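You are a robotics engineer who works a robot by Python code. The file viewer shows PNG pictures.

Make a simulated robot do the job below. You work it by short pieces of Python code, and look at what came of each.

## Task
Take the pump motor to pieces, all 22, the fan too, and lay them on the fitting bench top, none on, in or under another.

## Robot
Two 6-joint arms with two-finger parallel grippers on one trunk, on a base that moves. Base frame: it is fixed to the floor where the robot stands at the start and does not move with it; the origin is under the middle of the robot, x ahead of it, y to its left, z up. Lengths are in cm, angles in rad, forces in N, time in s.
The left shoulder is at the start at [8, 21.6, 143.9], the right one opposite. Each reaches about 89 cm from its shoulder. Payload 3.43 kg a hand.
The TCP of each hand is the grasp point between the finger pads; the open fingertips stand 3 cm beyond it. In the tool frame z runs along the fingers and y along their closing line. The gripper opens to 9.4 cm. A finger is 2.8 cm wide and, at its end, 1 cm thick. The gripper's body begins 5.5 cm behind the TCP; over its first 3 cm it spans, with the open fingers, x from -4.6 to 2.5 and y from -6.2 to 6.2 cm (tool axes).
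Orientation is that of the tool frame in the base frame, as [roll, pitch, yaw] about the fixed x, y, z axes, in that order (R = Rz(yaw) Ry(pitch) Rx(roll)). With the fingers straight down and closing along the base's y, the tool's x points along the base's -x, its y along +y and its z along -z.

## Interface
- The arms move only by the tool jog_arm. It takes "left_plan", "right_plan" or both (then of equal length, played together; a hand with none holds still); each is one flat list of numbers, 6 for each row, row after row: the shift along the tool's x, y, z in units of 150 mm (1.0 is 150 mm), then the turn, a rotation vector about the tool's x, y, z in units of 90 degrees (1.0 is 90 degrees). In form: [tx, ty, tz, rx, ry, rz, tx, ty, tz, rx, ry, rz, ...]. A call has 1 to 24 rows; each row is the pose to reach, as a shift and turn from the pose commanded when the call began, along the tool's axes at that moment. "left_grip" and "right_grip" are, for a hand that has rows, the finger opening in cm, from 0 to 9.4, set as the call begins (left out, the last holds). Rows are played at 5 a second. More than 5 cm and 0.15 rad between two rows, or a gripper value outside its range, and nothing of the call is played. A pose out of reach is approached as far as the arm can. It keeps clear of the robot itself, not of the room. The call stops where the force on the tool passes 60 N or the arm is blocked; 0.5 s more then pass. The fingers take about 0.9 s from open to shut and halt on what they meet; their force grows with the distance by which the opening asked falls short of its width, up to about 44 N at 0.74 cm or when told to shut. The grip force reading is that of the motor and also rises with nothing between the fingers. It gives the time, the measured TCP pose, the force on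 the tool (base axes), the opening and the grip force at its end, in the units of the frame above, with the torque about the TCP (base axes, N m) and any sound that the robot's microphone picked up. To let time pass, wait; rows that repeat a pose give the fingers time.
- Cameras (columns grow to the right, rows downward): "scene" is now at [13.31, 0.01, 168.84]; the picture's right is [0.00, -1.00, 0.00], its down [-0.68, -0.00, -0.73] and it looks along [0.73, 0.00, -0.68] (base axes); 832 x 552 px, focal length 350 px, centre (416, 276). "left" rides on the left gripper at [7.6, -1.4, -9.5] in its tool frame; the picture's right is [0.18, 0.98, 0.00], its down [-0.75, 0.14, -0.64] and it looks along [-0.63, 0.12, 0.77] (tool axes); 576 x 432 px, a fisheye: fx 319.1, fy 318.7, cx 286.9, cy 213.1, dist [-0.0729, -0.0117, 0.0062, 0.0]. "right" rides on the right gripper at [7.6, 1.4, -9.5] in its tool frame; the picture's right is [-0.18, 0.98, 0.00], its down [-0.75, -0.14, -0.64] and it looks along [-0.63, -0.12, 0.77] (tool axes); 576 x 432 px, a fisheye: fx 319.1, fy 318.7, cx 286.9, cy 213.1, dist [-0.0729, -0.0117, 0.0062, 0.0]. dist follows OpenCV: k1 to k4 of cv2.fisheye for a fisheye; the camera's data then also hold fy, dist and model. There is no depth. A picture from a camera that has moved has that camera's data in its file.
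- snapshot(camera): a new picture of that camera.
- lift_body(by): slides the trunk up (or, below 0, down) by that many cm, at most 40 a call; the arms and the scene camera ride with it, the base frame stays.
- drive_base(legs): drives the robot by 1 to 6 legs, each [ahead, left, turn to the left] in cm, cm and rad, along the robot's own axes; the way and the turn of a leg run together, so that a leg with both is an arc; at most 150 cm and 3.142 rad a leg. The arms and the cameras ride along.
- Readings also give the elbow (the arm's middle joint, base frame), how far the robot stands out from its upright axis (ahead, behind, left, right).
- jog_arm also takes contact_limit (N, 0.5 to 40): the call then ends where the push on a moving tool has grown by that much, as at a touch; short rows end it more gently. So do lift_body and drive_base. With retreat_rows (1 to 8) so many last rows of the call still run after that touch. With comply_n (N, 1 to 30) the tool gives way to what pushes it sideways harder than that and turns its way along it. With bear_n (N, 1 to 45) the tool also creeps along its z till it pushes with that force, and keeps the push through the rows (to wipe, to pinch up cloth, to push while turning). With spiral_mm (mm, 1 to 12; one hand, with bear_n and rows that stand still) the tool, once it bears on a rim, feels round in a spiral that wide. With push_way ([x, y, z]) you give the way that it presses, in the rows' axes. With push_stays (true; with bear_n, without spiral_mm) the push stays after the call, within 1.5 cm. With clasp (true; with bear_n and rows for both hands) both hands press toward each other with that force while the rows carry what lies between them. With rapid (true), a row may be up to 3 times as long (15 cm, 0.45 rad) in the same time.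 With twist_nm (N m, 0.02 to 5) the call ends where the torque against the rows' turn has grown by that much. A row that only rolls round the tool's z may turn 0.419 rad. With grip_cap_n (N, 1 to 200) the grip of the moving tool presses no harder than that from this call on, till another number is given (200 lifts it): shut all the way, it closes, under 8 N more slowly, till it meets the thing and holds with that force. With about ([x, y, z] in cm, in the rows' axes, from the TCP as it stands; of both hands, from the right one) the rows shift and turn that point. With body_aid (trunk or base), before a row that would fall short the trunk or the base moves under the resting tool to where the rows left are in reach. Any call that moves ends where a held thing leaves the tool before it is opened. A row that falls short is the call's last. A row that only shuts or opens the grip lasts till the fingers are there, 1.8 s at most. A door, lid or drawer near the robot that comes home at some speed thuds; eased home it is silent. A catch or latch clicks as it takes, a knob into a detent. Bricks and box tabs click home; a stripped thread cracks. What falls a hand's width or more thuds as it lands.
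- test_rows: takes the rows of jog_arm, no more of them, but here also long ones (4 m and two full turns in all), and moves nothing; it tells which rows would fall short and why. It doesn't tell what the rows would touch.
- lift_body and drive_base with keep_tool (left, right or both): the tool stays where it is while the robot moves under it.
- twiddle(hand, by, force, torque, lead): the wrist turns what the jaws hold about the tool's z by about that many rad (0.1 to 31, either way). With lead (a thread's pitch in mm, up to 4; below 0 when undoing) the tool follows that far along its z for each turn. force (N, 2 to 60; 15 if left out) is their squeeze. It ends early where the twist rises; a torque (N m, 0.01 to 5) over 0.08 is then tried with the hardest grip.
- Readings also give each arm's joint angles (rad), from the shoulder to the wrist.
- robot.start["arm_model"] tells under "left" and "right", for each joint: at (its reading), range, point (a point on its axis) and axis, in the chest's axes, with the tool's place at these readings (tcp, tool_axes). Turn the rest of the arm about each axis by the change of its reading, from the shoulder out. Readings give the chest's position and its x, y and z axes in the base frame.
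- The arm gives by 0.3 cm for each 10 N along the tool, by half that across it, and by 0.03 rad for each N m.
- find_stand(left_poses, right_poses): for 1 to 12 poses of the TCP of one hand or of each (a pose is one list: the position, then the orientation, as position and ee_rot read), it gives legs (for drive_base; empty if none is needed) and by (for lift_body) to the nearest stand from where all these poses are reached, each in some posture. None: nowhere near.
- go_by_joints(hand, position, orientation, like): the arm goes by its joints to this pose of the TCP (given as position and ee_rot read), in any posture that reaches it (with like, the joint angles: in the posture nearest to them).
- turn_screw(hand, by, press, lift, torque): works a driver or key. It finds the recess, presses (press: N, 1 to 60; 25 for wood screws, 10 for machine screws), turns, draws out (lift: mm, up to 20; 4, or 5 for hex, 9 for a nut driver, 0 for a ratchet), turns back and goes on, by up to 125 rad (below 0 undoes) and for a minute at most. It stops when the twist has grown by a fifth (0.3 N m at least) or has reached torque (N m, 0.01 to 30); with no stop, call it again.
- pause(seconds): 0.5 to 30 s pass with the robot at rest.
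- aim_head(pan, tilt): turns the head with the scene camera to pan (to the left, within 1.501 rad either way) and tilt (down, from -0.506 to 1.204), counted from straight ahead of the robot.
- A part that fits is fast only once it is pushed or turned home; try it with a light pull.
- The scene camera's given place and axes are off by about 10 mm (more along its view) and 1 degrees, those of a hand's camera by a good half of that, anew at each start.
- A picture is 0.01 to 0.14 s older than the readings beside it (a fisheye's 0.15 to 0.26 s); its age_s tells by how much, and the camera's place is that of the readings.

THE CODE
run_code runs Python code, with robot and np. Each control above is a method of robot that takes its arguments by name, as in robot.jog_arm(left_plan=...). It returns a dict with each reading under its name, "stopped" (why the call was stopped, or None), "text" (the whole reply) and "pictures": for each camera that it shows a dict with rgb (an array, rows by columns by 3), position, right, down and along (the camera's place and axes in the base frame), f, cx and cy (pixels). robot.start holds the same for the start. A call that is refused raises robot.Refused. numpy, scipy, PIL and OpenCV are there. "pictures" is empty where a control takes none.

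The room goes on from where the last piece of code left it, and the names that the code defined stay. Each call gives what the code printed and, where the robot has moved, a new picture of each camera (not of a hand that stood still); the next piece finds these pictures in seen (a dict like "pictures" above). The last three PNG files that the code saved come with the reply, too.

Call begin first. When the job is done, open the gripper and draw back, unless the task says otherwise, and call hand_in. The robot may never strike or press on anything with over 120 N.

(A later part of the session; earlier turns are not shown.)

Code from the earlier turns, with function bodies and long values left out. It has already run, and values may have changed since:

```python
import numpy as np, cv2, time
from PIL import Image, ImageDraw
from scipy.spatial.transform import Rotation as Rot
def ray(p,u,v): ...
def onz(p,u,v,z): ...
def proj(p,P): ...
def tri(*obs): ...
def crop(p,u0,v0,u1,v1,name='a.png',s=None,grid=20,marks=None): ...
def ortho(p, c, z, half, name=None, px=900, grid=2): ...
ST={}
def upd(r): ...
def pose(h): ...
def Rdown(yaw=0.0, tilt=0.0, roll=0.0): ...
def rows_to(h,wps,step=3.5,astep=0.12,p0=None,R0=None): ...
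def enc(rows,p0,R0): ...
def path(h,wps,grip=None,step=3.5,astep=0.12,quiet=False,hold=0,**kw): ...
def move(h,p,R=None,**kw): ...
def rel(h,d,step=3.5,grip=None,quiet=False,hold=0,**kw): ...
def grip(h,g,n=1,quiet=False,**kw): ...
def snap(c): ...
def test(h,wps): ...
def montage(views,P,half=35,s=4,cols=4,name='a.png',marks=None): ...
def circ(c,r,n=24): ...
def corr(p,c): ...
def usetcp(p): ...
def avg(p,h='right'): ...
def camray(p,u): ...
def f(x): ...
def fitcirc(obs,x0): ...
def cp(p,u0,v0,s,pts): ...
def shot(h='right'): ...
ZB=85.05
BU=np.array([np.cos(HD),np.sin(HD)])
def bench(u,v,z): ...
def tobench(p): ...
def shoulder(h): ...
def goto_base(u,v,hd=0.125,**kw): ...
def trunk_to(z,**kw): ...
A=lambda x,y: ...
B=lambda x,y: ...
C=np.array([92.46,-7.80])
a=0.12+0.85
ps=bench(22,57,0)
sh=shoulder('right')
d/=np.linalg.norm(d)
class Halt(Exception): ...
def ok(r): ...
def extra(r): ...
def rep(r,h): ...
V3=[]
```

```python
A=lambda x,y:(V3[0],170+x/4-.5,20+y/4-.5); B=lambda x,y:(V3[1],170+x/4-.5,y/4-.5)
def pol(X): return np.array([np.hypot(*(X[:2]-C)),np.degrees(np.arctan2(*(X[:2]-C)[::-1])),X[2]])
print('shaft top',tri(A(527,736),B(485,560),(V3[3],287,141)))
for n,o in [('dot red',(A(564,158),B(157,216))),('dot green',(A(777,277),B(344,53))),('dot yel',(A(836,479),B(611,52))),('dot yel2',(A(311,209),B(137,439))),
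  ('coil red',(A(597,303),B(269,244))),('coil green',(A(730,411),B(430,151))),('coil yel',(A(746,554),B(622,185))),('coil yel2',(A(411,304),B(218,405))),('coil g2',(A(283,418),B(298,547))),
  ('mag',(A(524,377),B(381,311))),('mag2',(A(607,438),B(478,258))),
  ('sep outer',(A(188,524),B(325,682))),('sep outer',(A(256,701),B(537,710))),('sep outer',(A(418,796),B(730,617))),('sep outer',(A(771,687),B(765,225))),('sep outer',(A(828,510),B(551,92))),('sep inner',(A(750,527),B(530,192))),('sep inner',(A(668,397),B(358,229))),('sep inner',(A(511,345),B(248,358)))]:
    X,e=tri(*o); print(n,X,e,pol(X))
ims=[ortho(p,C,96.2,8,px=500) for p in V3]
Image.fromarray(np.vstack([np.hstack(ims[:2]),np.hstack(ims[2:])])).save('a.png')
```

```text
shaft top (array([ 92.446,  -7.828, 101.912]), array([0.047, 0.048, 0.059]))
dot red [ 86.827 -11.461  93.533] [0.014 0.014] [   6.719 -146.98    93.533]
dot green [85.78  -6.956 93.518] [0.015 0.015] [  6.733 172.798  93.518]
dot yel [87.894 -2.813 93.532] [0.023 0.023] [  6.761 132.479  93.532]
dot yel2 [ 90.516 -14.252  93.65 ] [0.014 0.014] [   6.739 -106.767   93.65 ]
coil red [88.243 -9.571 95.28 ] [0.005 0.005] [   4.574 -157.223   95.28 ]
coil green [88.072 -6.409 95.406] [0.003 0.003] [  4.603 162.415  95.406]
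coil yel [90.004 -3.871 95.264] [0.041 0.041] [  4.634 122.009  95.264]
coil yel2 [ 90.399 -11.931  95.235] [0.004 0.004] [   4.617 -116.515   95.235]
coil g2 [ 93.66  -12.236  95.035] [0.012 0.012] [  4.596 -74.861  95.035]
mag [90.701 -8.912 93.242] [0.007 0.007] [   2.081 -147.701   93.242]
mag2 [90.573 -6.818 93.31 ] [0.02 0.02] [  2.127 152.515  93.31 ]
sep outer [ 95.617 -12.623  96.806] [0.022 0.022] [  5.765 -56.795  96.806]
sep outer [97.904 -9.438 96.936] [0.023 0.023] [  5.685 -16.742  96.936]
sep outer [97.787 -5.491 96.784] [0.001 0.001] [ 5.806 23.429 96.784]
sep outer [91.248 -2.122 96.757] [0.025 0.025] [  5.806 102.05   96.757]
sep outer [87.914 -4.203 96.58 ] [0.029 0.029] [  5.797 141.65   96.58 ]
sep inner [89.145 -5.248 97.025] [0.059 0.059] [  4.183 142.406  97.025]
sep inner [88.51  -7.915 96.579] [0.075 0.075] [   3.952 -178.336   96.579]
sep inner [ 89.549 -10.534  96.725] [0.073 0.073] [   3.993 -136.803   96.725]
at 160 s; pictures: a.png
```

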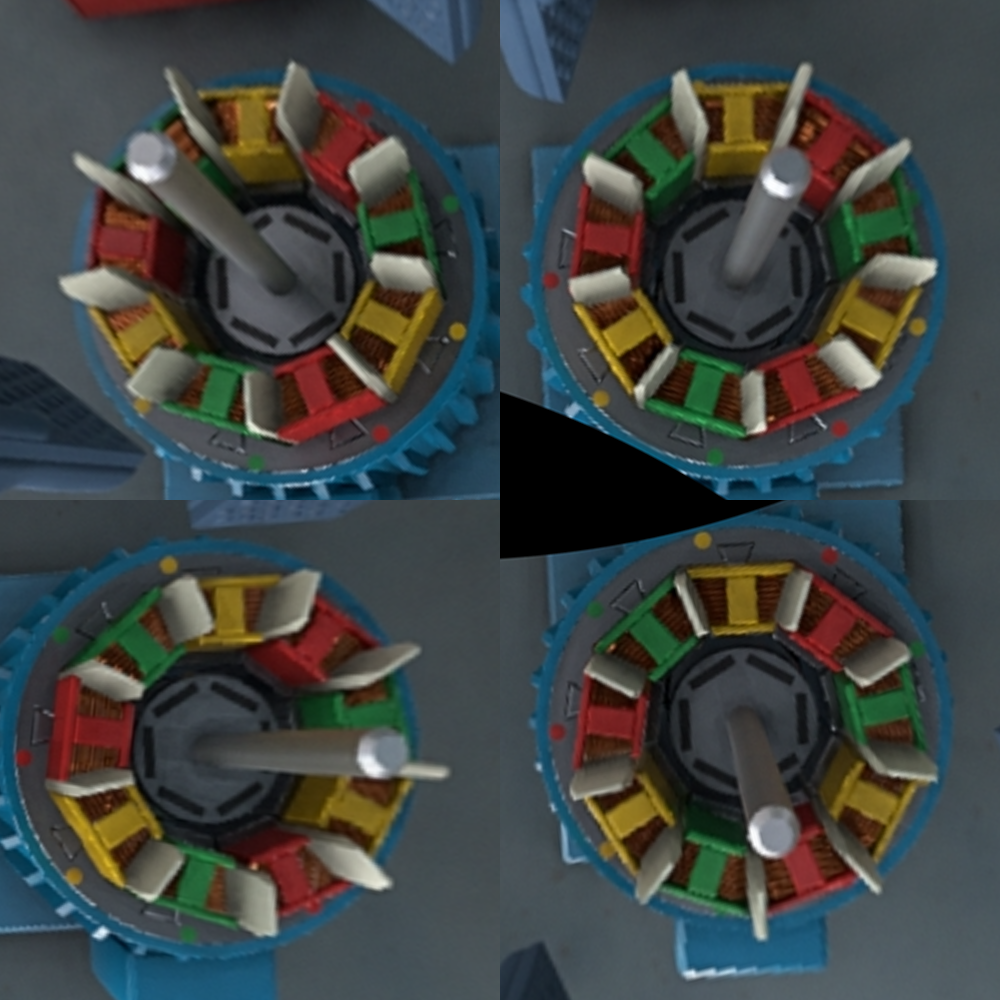

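```python
lib3=r'''
def ik(p,R,chest=None,hd=None):
    # right arm: returns (q1,q2,q4,q5,q6,q7) and the least margin to a limit
    chest=np.array(ST['chest position'] if chest is None else chest,float)
    if hd is None: hd=np.arctan2(ST['chest axes'][0][1],ST['chest axes'][0][0])
    H=Rot.from_euler('z',hd).as_matrix()
    w=H.T@(np.array(p)-20.5*R[:,2]-chest)-np.array([7.96,-21.56,0.02]); Rc=H.T@R
    az=np.arctan2(w[1],w[0]); r=np.hypot(w[0],w[1]); D=np.hypot(r,w[2]); L1,L2=36.43,31.97
    c=(D*D-L1*L1-L2*L2)/(2*L1*L2)
    if c>1: return None,-(D-68.4)/10
    e=np.arccos(c); a=np.arctan2(r,-w[2])-np.arctan2(L2*np.sin(e),L1+L2*np.cos(e))
    q2=a-0.1021; f=a+e-np.pi/2+0.1157; q4=f+np.pi/2-q2
    F=Rot.from_euler('z',az).as_matrix()@Rot.from_euler('y',-f).as_matrix()
    Rl=F.T@Rc; z=Rl[:,2]
    b=np.arccos(np.clip(z[0],-1,1)); q5=np.arctan2(z[1],-z[2])
    G=Rot.from_euler('x',q5).as_matrix()@Rot.from_euler('y',b-np.pi/2).as_matrix()@np.diag([-1.,1,-1])
    M=G.T@Rl; q7=-np.arctan2(M[1,0],M[0,0])
    q=np.array([-az,q2,q4,q5,-b,q7])
    m=min(1.8675-abs(az),q2+1.15,2.565-q4,(68.4-D)/10,2.862-abs(q5),2.007-b,3.0-abs(q7))
    return q,m
def check(wps,p0=None,R0=None,verbose=True,**kw):
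    rows=rows_to('right',wps,p0=p0,R0=R0); qs=[ik(p,R,**kw) for p,R in rows]
    i=int(np.argmin([m for q,m in qs])); m=qs[i][1]
    jump=max([0]+[abs(a[0]-b[0]).max() for a,b in zip(qs,qs[1:]) if a[0] is not None and b[0] is not None])
    if verbose: print('margin %.3f at row %d/%d'%(m,i,len(rows)),rows[i][0],qs[i][0],'jump %.2f'%jump)
    return m if jump<1.0 else -9
'''
exec(lib3); open('lib.py','a').write(lib3)
print(ik(*pose('right')),ST['right_joint angles'])
C=np.array([92.46,-7.82])
Rg=Rdown(-0.3,0.52); G=np.r_[C,99.0]; tg=G-Rg[:,2]*1.0
print(ik(tg,Rg),ik(tg+[0,0,13],Rg))
# laying: the lower tip (13.3 cm under G) rests on the bench while the rotor leans over
for psi in (-2.3,-2.5,-2.7,2.4,2.7):
  for cz in (150.8,143,136):
    ch=np.array(ST['chest position']); ch[2]=cz; ch[:2]+=5*BU
    tip=bench(36,19,ZB+0.6); out=[]
    for a in np.radians([0,20,40,60,80,90]):
        R=Rdown(psi,0.52-a); ax=np.array([np.cos(psi)*np.sin(a),np.sin(psi)*np.sin(a),np.cos(a)])
        out.append(ik(tip+13.3*ax-R[:,2]+[0,0,2*(a>1.4)],R,chest=ch)[1])
    print(psi,cz,np.array(out))
```

```text
(array([ 0.452,  0.598,  1.239, -0.001, -1.837, -2.379]), np.float64(0.16960660413690398)) [0.454, 0.593, 0.0, 1.241, 0.0, -1.834, 2.377]
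(array([ 0.457,  0.244,  1.483,  0.016, -1.208,  0.031]), np.float64(0.7993904065226713)) (array([ 0.457,  0.327,  1.783,  0.015, -1.591,  0.025]), np.float64(0.41607577423135345))
-2.3 150.8 [-1.077 -0.136  0.511  0.684  0.326  0.137]
-2.3 143 [-0.783  0.179  0.348  0.61   0.892  0.728]
-2.3 136 [-0.579  0.081  0.156  0.42   0.735  0.821]
-2.5 150.8 [-1.163 -0.128  0.396  0.6    0.623  0.448]
-2.5 143 [-0.872  0.188  0.343  0.513  0.884  1.071]
-2.5 136 [-0.67   0.059  0.15   0.448  0.721  0.921]
-2.7 150.8 [-1.217 -0.123  0.149  0.273  0.745  0.656]
-2.7 143 [-0.928  0.097  0.137  0.221  0.505  0.807]
-2.7 136 [-0.728  0.045  0.126  0.183  0.381  0.571]
2.4 150.8 [-0.882 -0.154  0.238  0.187 -0.293 -0.512]
2.4 143 [-0.58   0.16   0.375  0.542  0.219  0.023]
2.4 136 [-0.371  0.13   0.18   0.353  0.543  0.46 ]
2.7 150.8 [-1.067 -0.137  0.496  0.657  0.292  0.101]
2.7 143 [-0.772  0.178  0.349  0.604  0.855  0.689]
2.7 136 [-0.568  0.084  0.157  0.414  0.72   0.802]
at 160 s; pictures: none, as the robot has not moved
```

```python
r=ok(path('right',[([*C,108],Rdown(-0.3,0)),(tg+[0,0,7],Rg)],grip=3.2,hold=1,astep=0.14))
r=ok(move('right',tg+[0,0,2],Rg,step=0.6,contact_limit=4))
r=ok(move('right',tg,Rg,step=0.4,contact_limit=4))
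crop(shot(),170,30,410,290,'a.png')
r=grip('right',0,grip_cap_n=200)
r=rel('right',[0,0,1.5],step=0.2,contact_limit=25,hold=2)
```

```text
r p [ 91.82  -7.56 106.78] rot [3.14  0.524 2.848] F [0.1, 0.0, 0.2] T [-0.02, -0.02, -0.02] gap 3.2 gf 0.0  
r p [ 92.04  -7.69 101.86] rot [3.14  0.522 2.838] F [-1.0, 0.6, -0.5] T [-0.02, 0.0, 0.04] gap 3.2 gf 0.1  
r p [91.97 -7.75 99.89] rot [-3.137  0.515  2.841] F [-0.5, 0.2, 0.5] T [0.0, 0.01, 0.02] gap 3.2 gf 0.1  
r p [91.84 -7.59 99.83] rot [-3.136  0.516  2.842] F [-1.8, 0.9, 0.1] T [0.0, -0.03, -0.01] gap 1.59 gf 44.0  
r p [ 92.17  -7.57 101.25] rot [-3.134  0.512  2.841] F [-0.4, -0.8, -10.4] T [-0.1, 0.07, 0.03] gap 1.61 gf 43.6
at 172 s; pictures: scene, right, a.png
```

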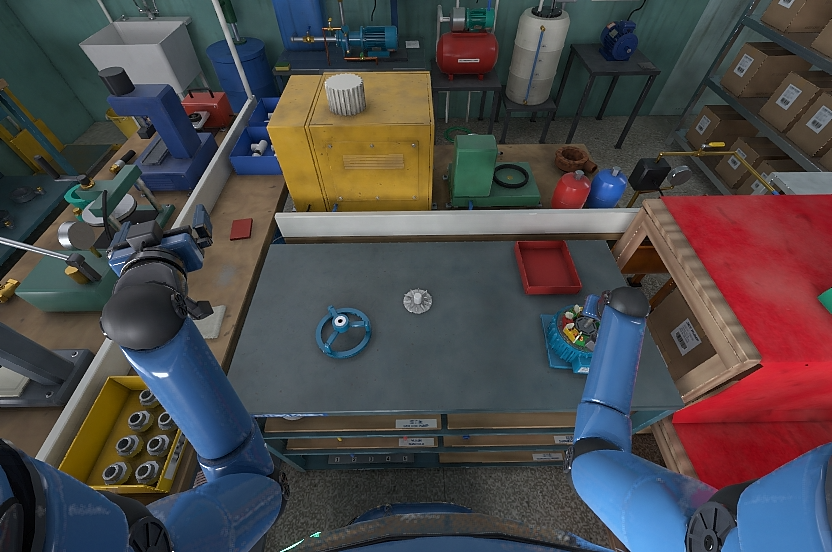

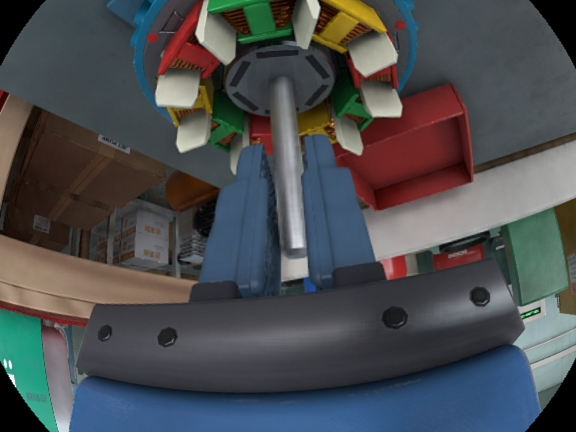

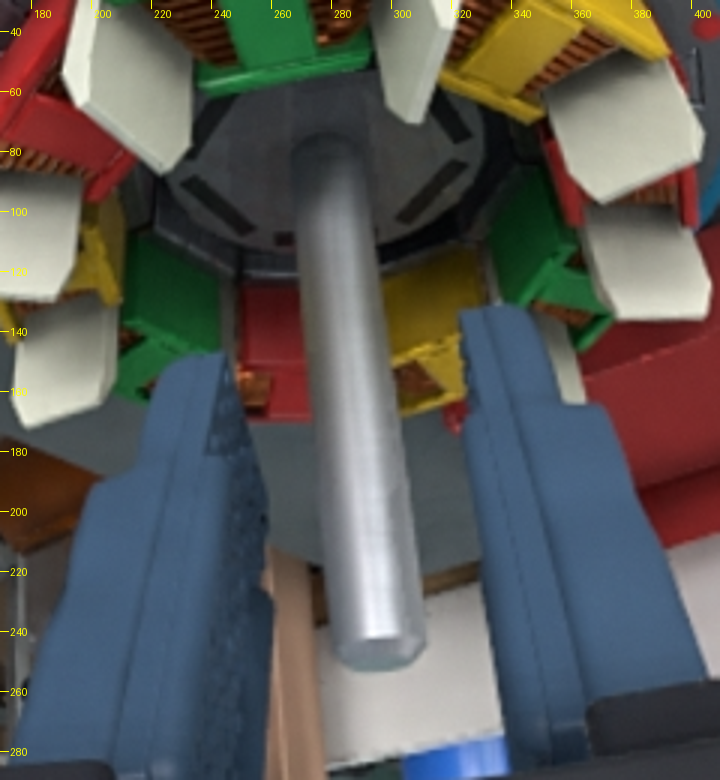

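```python
crop(shot(),190,30,390,300,'a.png')
r=upd(robot.pause(seconds=1)); rep(r,'right')
```

```text
r p [ 92.16  -7.55 101.25] rot [-3.134  0.512  2.843] F [0.2, -1.5, -10.3] T [-0.14, 0.08, 0.01] gap 1.6 gf 44.2
at 173 s; pictures: scene, a.png
```

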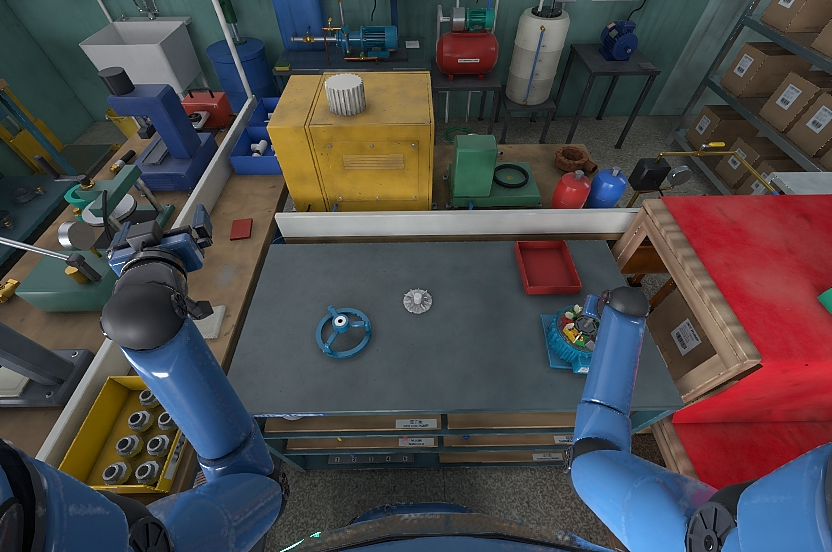

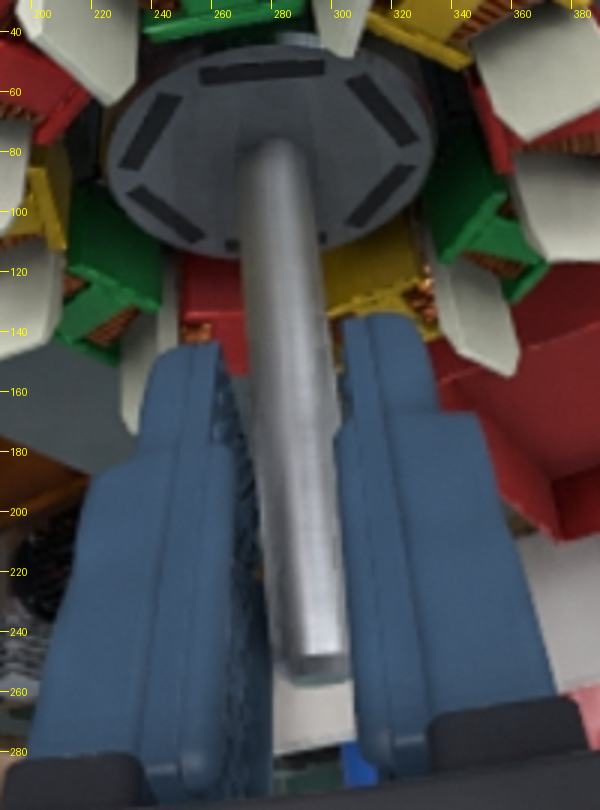

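```python
r=ok(rel('right',[0,0,6],step=0.3,contact_limit=15,hold=2))
r=ok(rel('right',[0,0,6.5],step=0.35,contact_limit=15,hold=2))
crop(shot(),150,0,430,280,'a.png')
```

```text
r p [ 91.99  -7.65 107.22] rot [3.141 0.514 2.84 ] F [0.4, -0.4, -9.9] T [0.01, 0.04, 0.02] gap 1.58 gf 44.0  
r p [ 92.02  -7.62 113.86] rot [3.141 0.514 2.84 ] F [0.0, -1.1, -10.0] T [-0.02, 0.09, -0.02] gap 1.58 gf 43.7
at 182 s; pictures: scene, right, a.png
```

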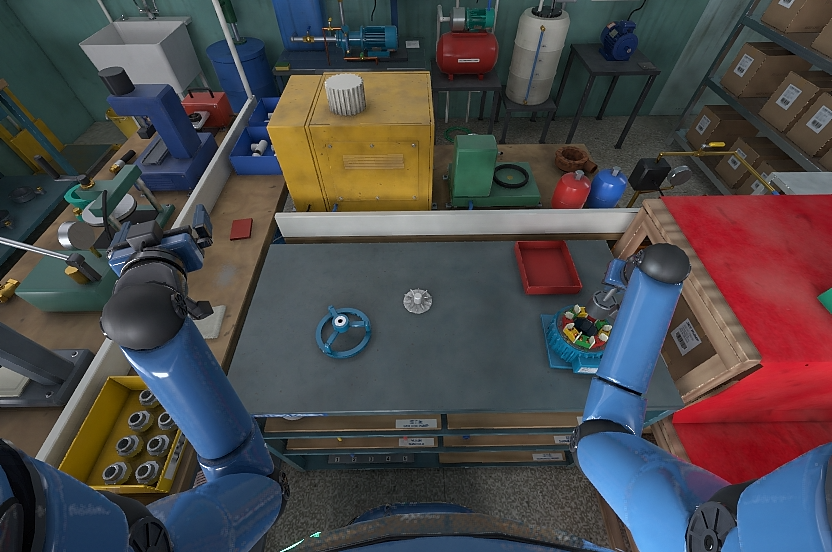

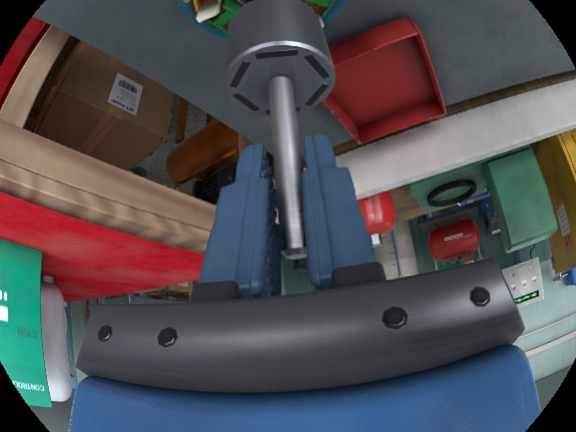

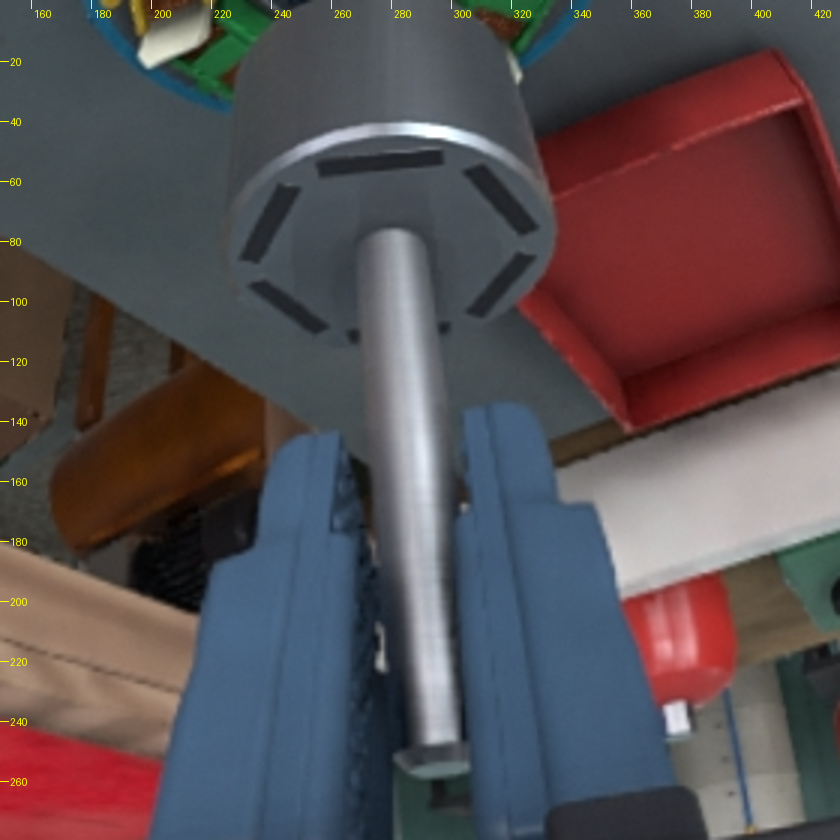

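```python
r=ok(move('right',bench(21,14,113),Rg,step=1.5))
LP0=pose('left')
r=ok(path('left',[(bench(10,62,125),Rdown(0.1,1.0)),(bench(10,40,106),Rdown(-0.9,0.8))],hold=2))
L=shot('left'); print(proj(L,pose('right')[0]))
uv=proj(L,pose('right')[0]-[0,0,6]); crop(L,uv[0]-100,uv[1]-120,uv[0]+100,uv[1]+120,'a.png')
```

```text
r p [ 92.61  16.48 112.86] rot [-3.135  0.522  2.849] F [-0.2, 0.1, -8.8] T [0.02, 0.08, 0.0] gap 1.58 gf 43.8  
l p [ 78.18  40.89 105.98] rot [3.139 0.797 2.239] F [-0.1, 0.6, 0.0] T [0.02, -0.02, -0.01] gap 9.41 gf 0.0  
[221.239 276.642]
at 190 s; pictures: scene, right, left, a.png
```

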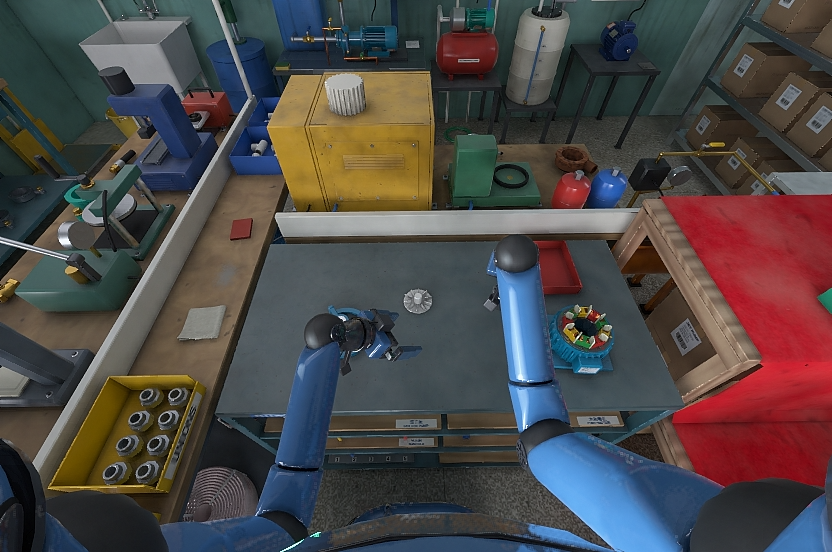

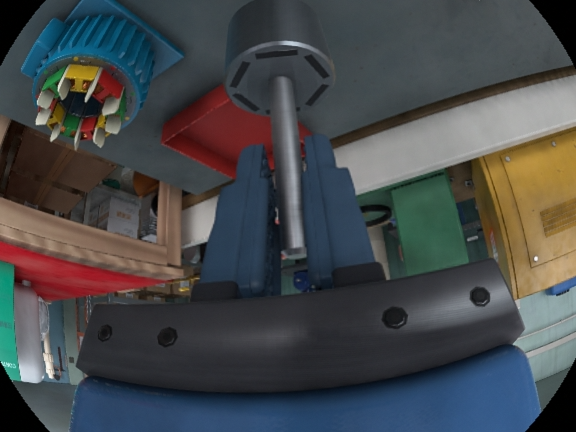

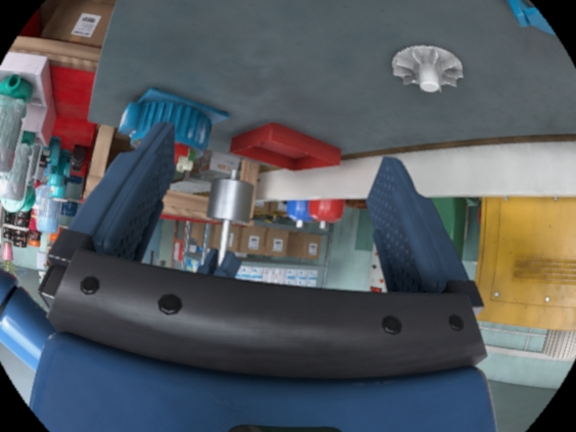

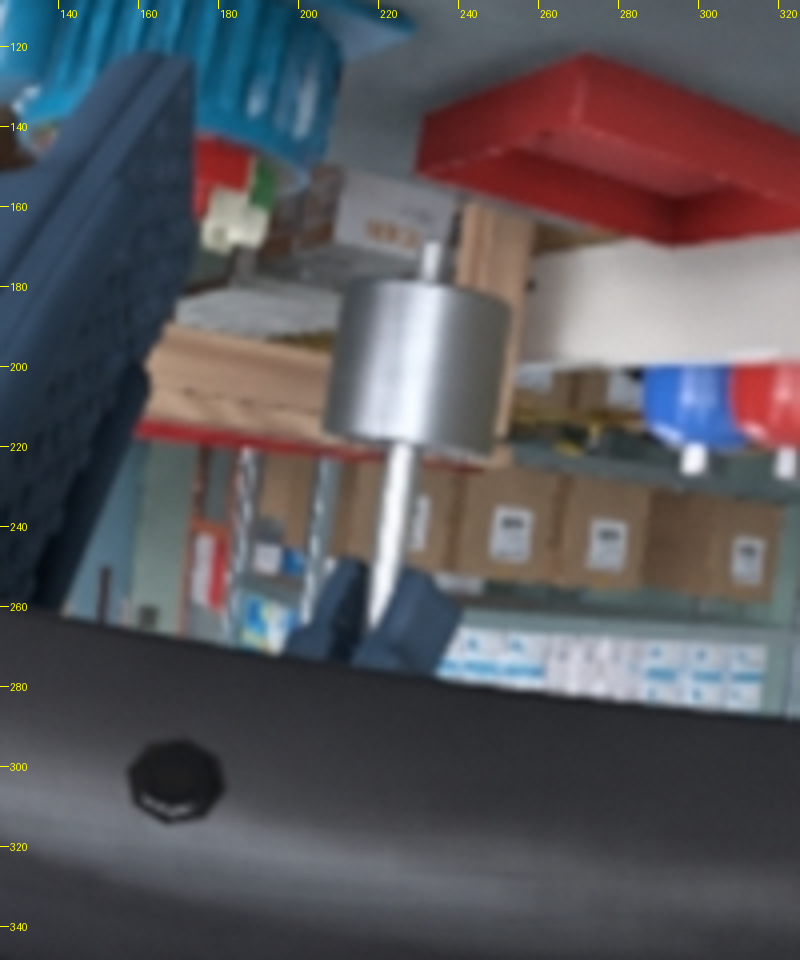

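```python
r=ok(path('left',[(bench(8,58,118),Rdown(-0.7,0.75))]))
r=goto_base(-34.5,36)
r=trunk_to(143)
psi=-2.6; dr=-np.array([np.cos(psi),np.sin(psi),0]); RC=2.8
rim=bench(35,19,ZB)+2.45*dr
def lay(a,gapz=0.):
    R=Rdown(psi,0.52-a); ax=-dr*np.sin(a)+np.array([0,0,np.cos(a)]); nn=dr*np.cos(a)+np.array([0,0,np.sin(a)])
    Gp=rim+RC*nn+10.8*ax; Gp[2]=ZB+max(12.6*np.cos(a)+0.4*np.sin(a),10.8*np.cos(a)+RC*np.sin(a))+gapz
    return Gp-R[:,2],R
print(pose('right')[0],tobench(pose('right')[0]))
p25,R25=lay(np.radians(28),3)
wp=[(bench(26,16,104),Rdown(-1.0,0.45)),(bench(28,17,103),Rdown(-1.8,0.25)),(p25,R25)]
check(wp)
check([lay(np.radians(a)) for a in (28,40,50,60,70,80,90)],p0=p25,R0=R25)
print(p25,lay(np.pi/2)[0])
```

```text
l p [ 74.4   58.87 117.89] rot [3.14  0.756 2.436] F [-0.2, 0.0, -0.3] T [-0.02, 0.0, 0.03] gap 9.41 gf 0.1  
base [34.58, 31.17, 0.125] [-34.722  35.896] None 
trunk [34.67, 31.2, 142.92] None 
[ 97.15  17.35 105.04] [25.572 14.202]
margin 0.028 at row 12/20 [ 99.201  20.435 103.   ] [-0.135  0.677  1.194 -0.24  -1.979 -1.975] jump 0.13
margin 0.111 at row 0/13 [105.788  23.252  97.362] [-0.083  0.917  0.58  -0.01  -1.527 -2.807] jump 0.31
[105.788  23.252 100.362] [97.99  18.561 88.347]
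at 195 s; pictures: scene, right, left
```

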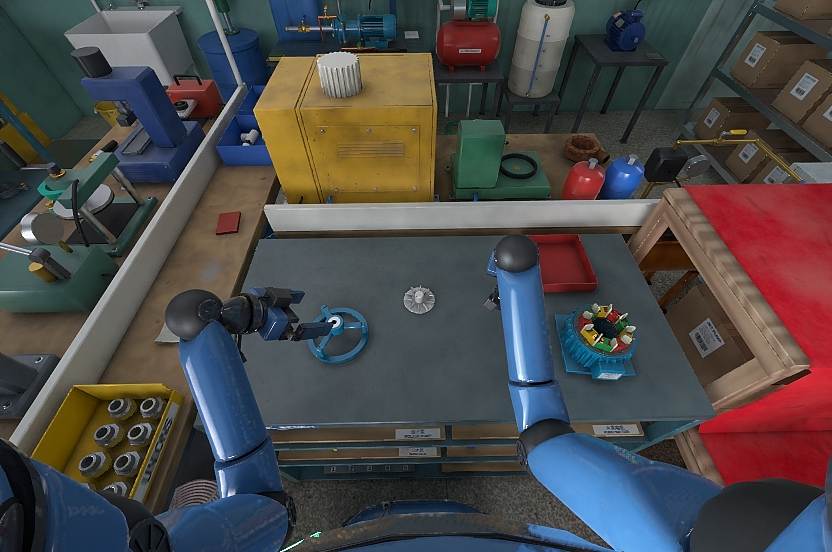

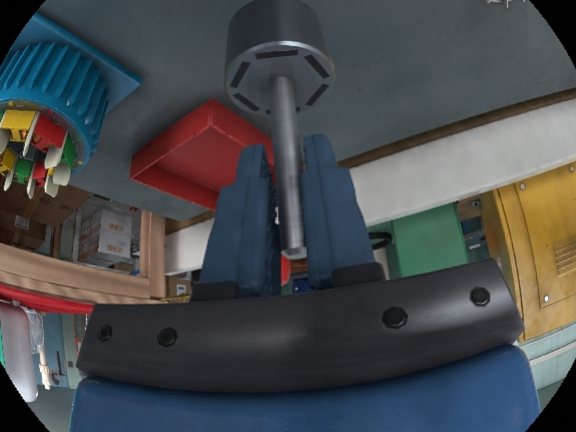

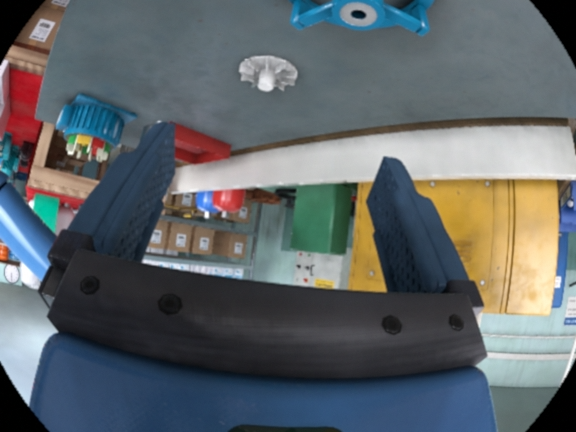

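```python
wp=[(bench(26,16,103),Rdown(-1.0,0.45)),(bench(29,17,101.5),Rdown(-1.8,0.2)),(p25-[0,0,1],R25)]
assert check(wp)>0.03
r=ok(path('right',wp,astep=0.1,step=1.5,hold=2))
L=shot('left'); uv=proj(L,pose('right')[0]-[0,0,6]); crop(L,uv[0]-80,uv[1]-80,uv[0]+80,uv[1]+80,'a.png')
```

```text
margin 0.095 at row 11/20 [ 99.786  20.366 101.714] [-0.132  0.659  1.187 -0.237 -1.912 -1.871] jump 0.12
r p [105.69  23.3   99.46] rot [3.138 0.029 0.538] F [-0.1, -0.7, -10.6] T [0.01, 0.06, -0.01] gap 1.58 gf 44.4
at 202 s; pictures: scene, right, a.png
```

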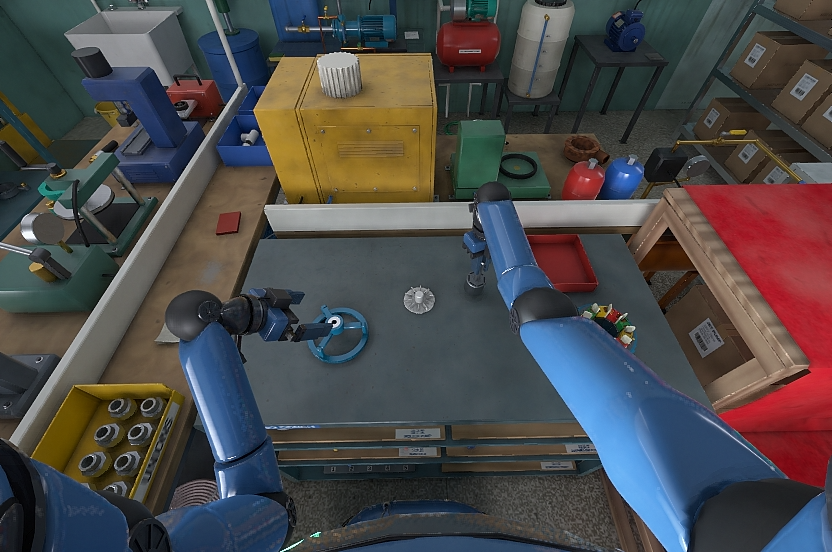

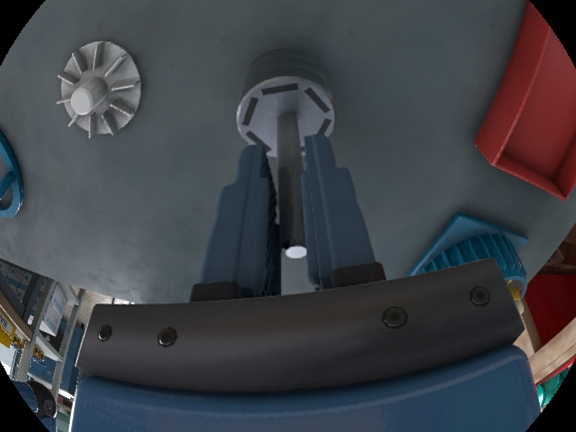

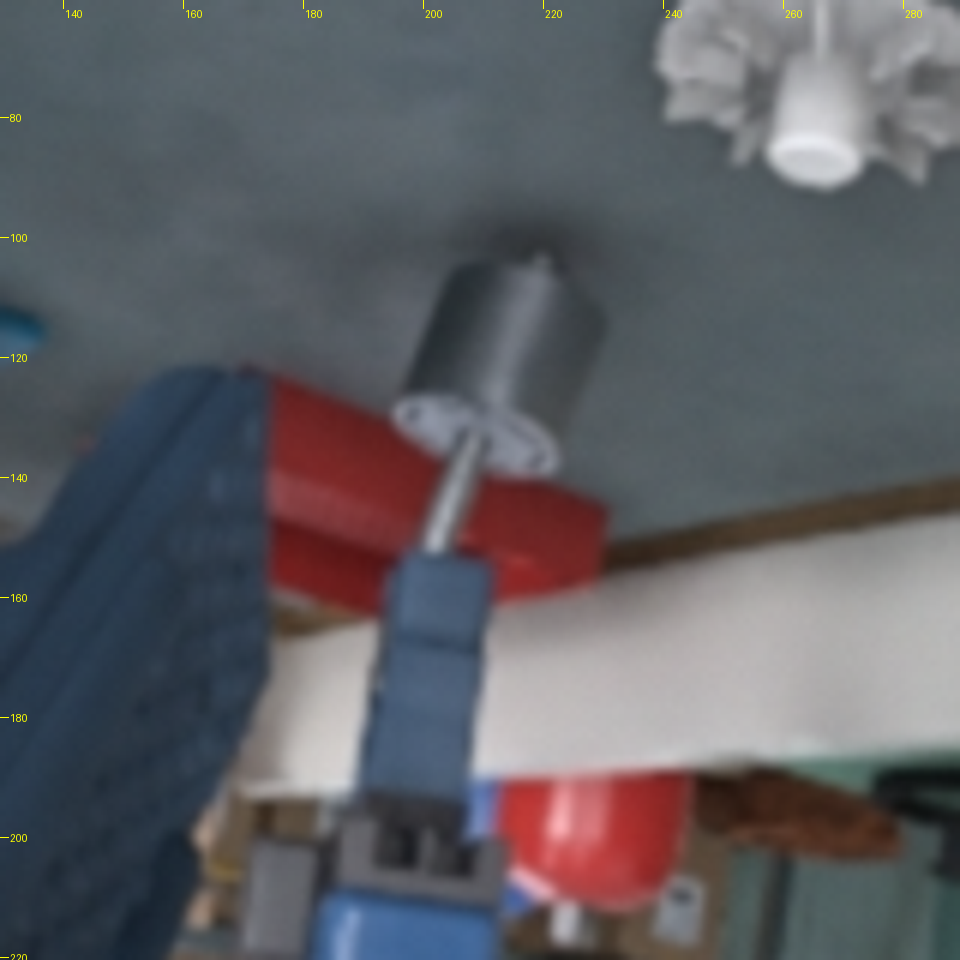

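```python
r=rel('right',[0,0,-2.5],step=0.12,contact_limit=4)
S=shot(); t,R=pose('right')
def intool(S,u,v):
    o,d=ray(S,u,v); o=S['R'].T@(o-S['tcp']); d=S['R'].T@d
    return o,d
crop(S,210,30,370,290,'a.png',marks=proj(S,[t+R@np.array([x,0,z]) for x in (-1.4,0,1.4) for z in (-2,0,2,3,6.5)]))
L=shot('left'); uv=proj(L,pose('right')[0]-[0,0,6]); crop(L,uv[0]-80,uv[1]-80,uv[0]+80,uv[1]+80,'b.png')
```

```text
r p [105.72  23.26  99.19] rot [3.14  0.03  0.539] F [-0.3, 0.3, -9.2] T [-0.01, 0.03, 0.01] gap 1.58 gf 43.8 STOP stopped in row 8 (right hand): the force on the tool changed by as muc
at 204 s; pictures: scene, right, a.png, b.png
```

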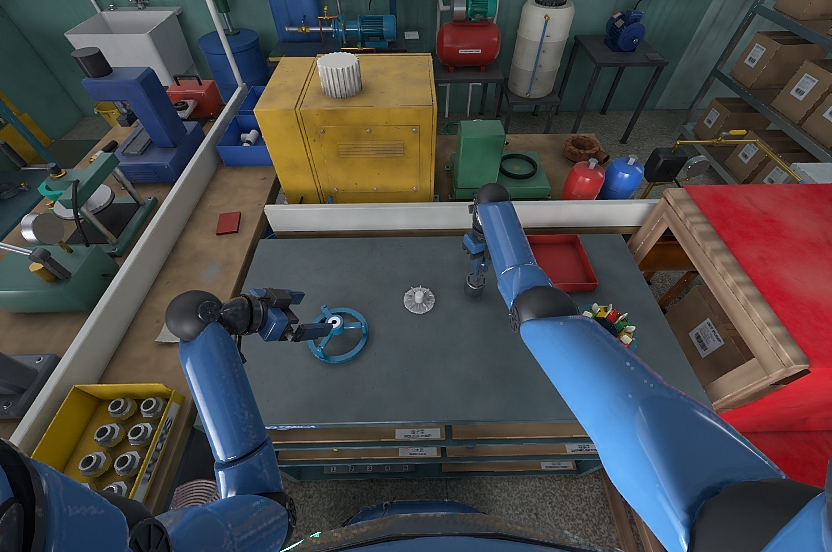

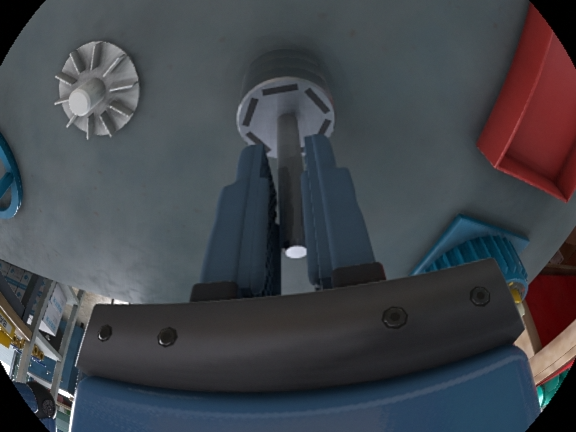

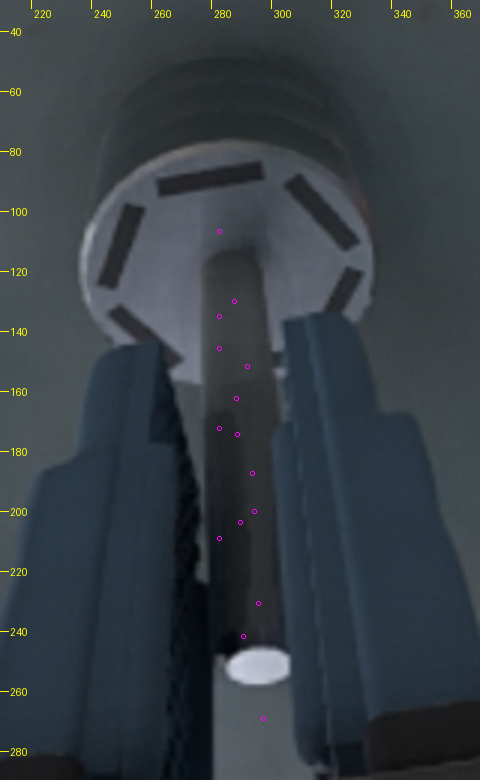

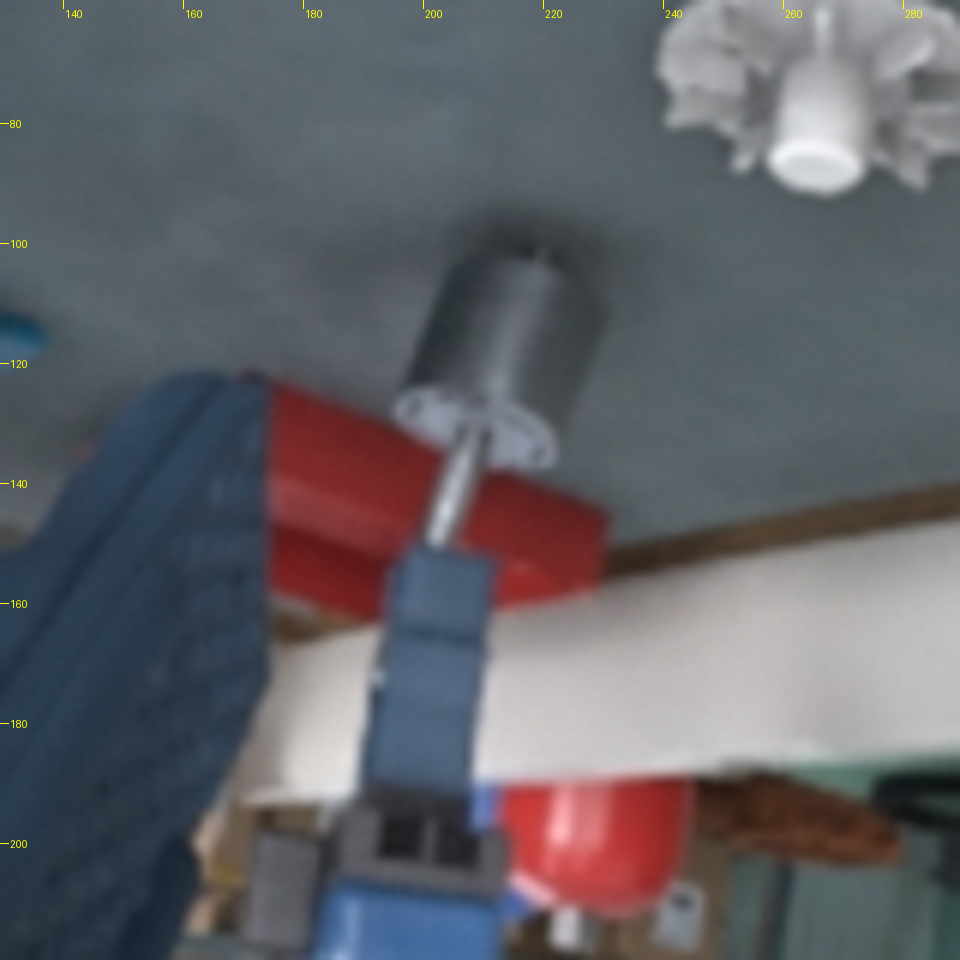

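```python
Ht=np.array([-1.1,0,-1.2]); t,R=pose('right'); H0=t+R@Ht; print(H0)
a0=np.radians(9); Ltot=(H0[2]-ZB-0.4*np.sin(a0))/np.cos(a0); print(Ltot)
Lc=Ltot-1.8; ac=np.arctan2(1.8,2.4)
tipr=H0+dr*(Ltot*np.sin(a0)-0.4*np.cos(a0)); tipr[2]=ZB
rimr=tipr-dr*3.0
def lay2(a):
    ax=-dr*np.sin(a)+np.array([0,0,np.cos(a)]); nn=dr*np.cos(a)+np.array([0,0,np.sin(a)])
    H=tipr+0.4*nn+Ltot*ax if a<ac else rimr+RC*nn+Lc*ax
    R=Rdown(psi,0.03-(a-a0)/(np.pi/2-a0)*1.13)
    return H-R@Ht,R
wp=[lay2(np.radians(a)) for a in range(12,91,3)]
print(check(wp),wp[-1][0],tobench(wp[-1][0]-20.5*wp[-1][1][:,2]))
r=path('right',wp[:14],hold=1,contact_limit=14)
L=shot('left'); uv=proj(L,pose('right')[0]-[0,0,3]); crop(L,uv[0]-80,uv[1]-80,uv[0]+80,uv[1]+80,'b.png')
```

```text
[104.806  22.716 100.422]
15.500719360763371
margin 0.202 at row 0/27 [105.074  22.877  99.108] [-0.074  0.813  0.839  0.004 -1.641 -2.798] jump 0.12
0.2020227119557063 [93.579 15.961 88.286] [5.124 5.938]
r p [97.59 18.46 95.59] rot [ 3.134 -0.558  0.545] F [-0.7, -0.2, 1.9] T [0.1, -0.1, -0.01] gap 1.58 gf 44.3
at 208 s; pictures: scene, right, b.png
```

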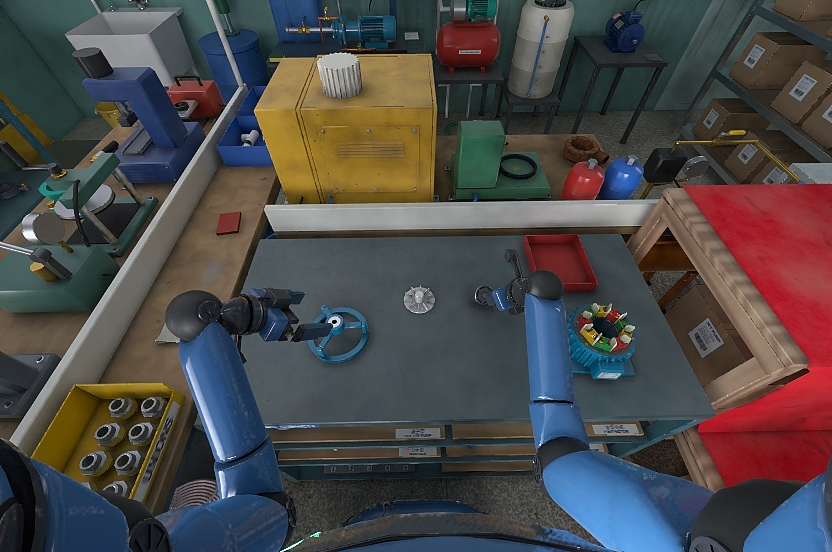

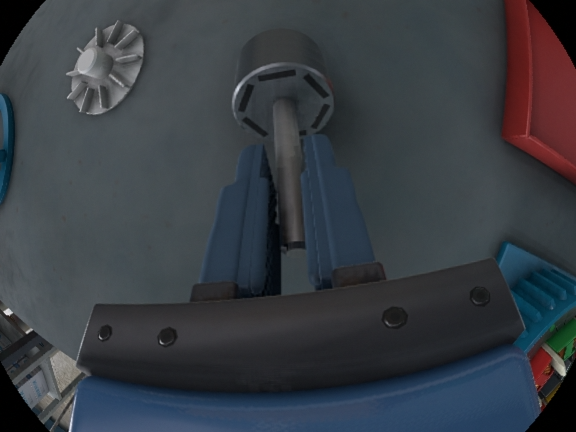

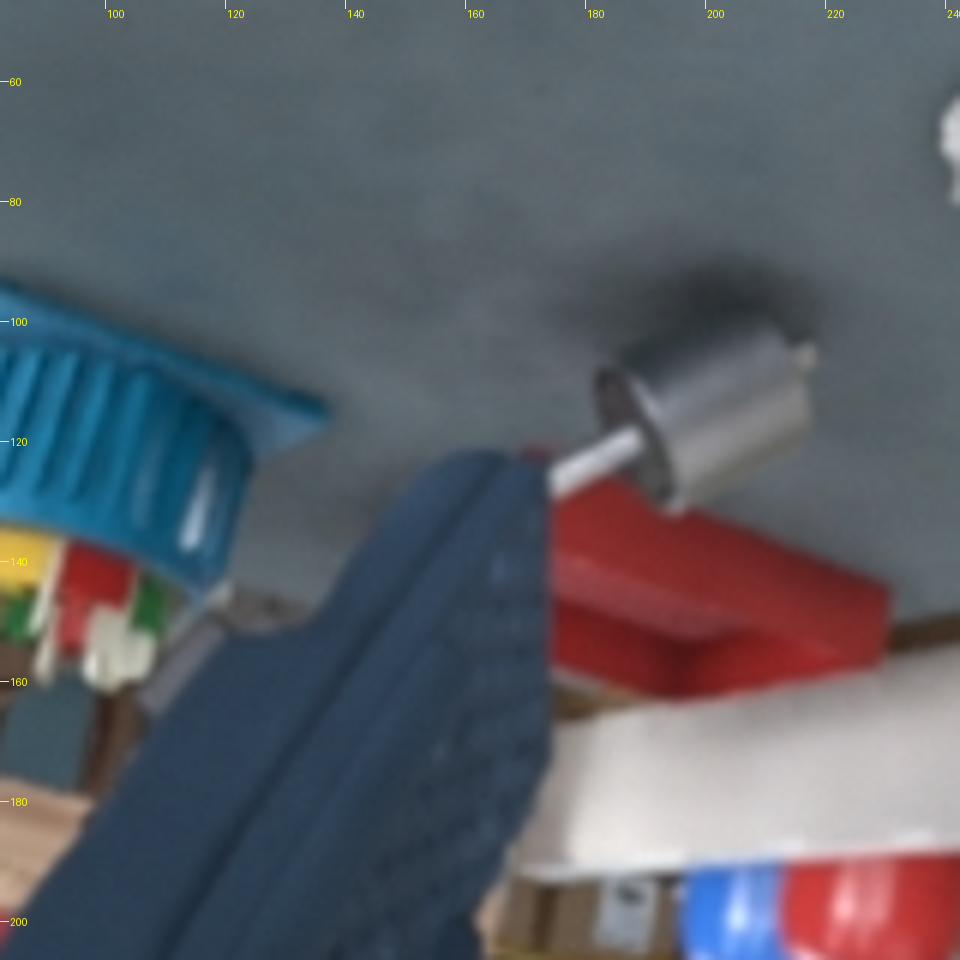

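```python
r=path('right',wp[14:],hold=1,contact_limit=10)
```

```text
r p [93.72 16.   88.25] rot [-3.138 -1.104  0.538] F [0.7, 1.0, 2.6] T [0.06, -0.06, 0.09] gap 1.58 gf 44.1
at 212 s; pictures: scene, right
```

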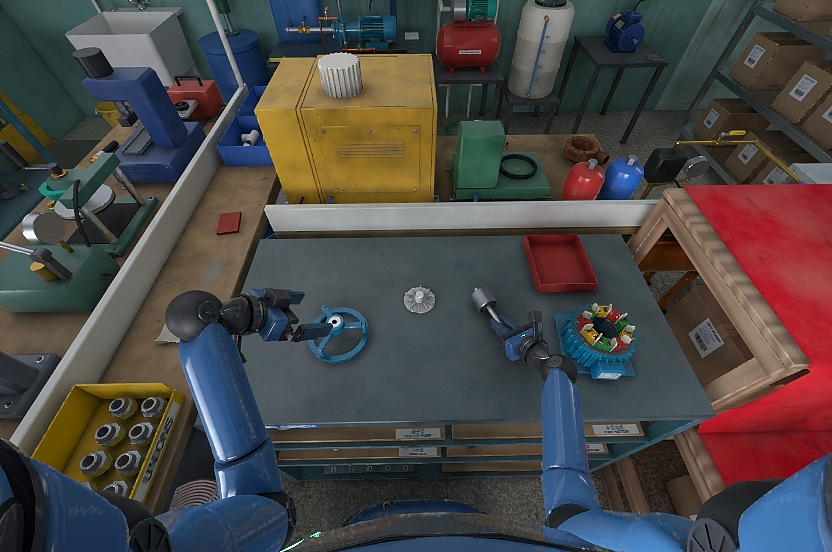

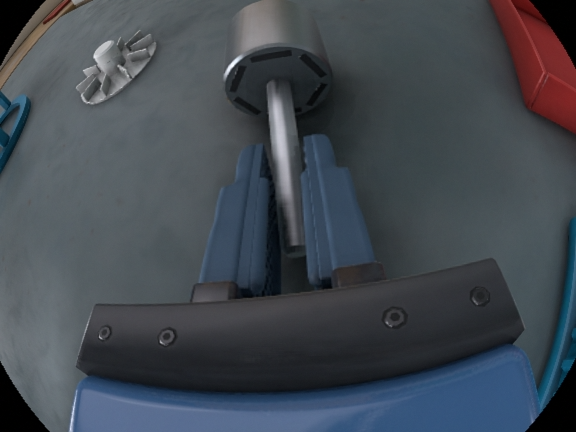

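```python
r=grip('right',3.0,n=2)
a=shot(); r=upd(robot.pause(seconds=3)); b=shot()
Image.fromarray(np.hstack([a['rgb'][0:300,180:400],b['rgb'][0:300,180:400]])).resize((880,600)).save('a.png')
```

```text
r p [93.79 15.91 88.08] rot [-3.131 -1.099  0.531] F [0.2, 0.3, -0.2] T [-0.02, 0.04, -0.02] gap 2.95 gf 0.0
at 218 s; pictures: scene, right, a.png
```

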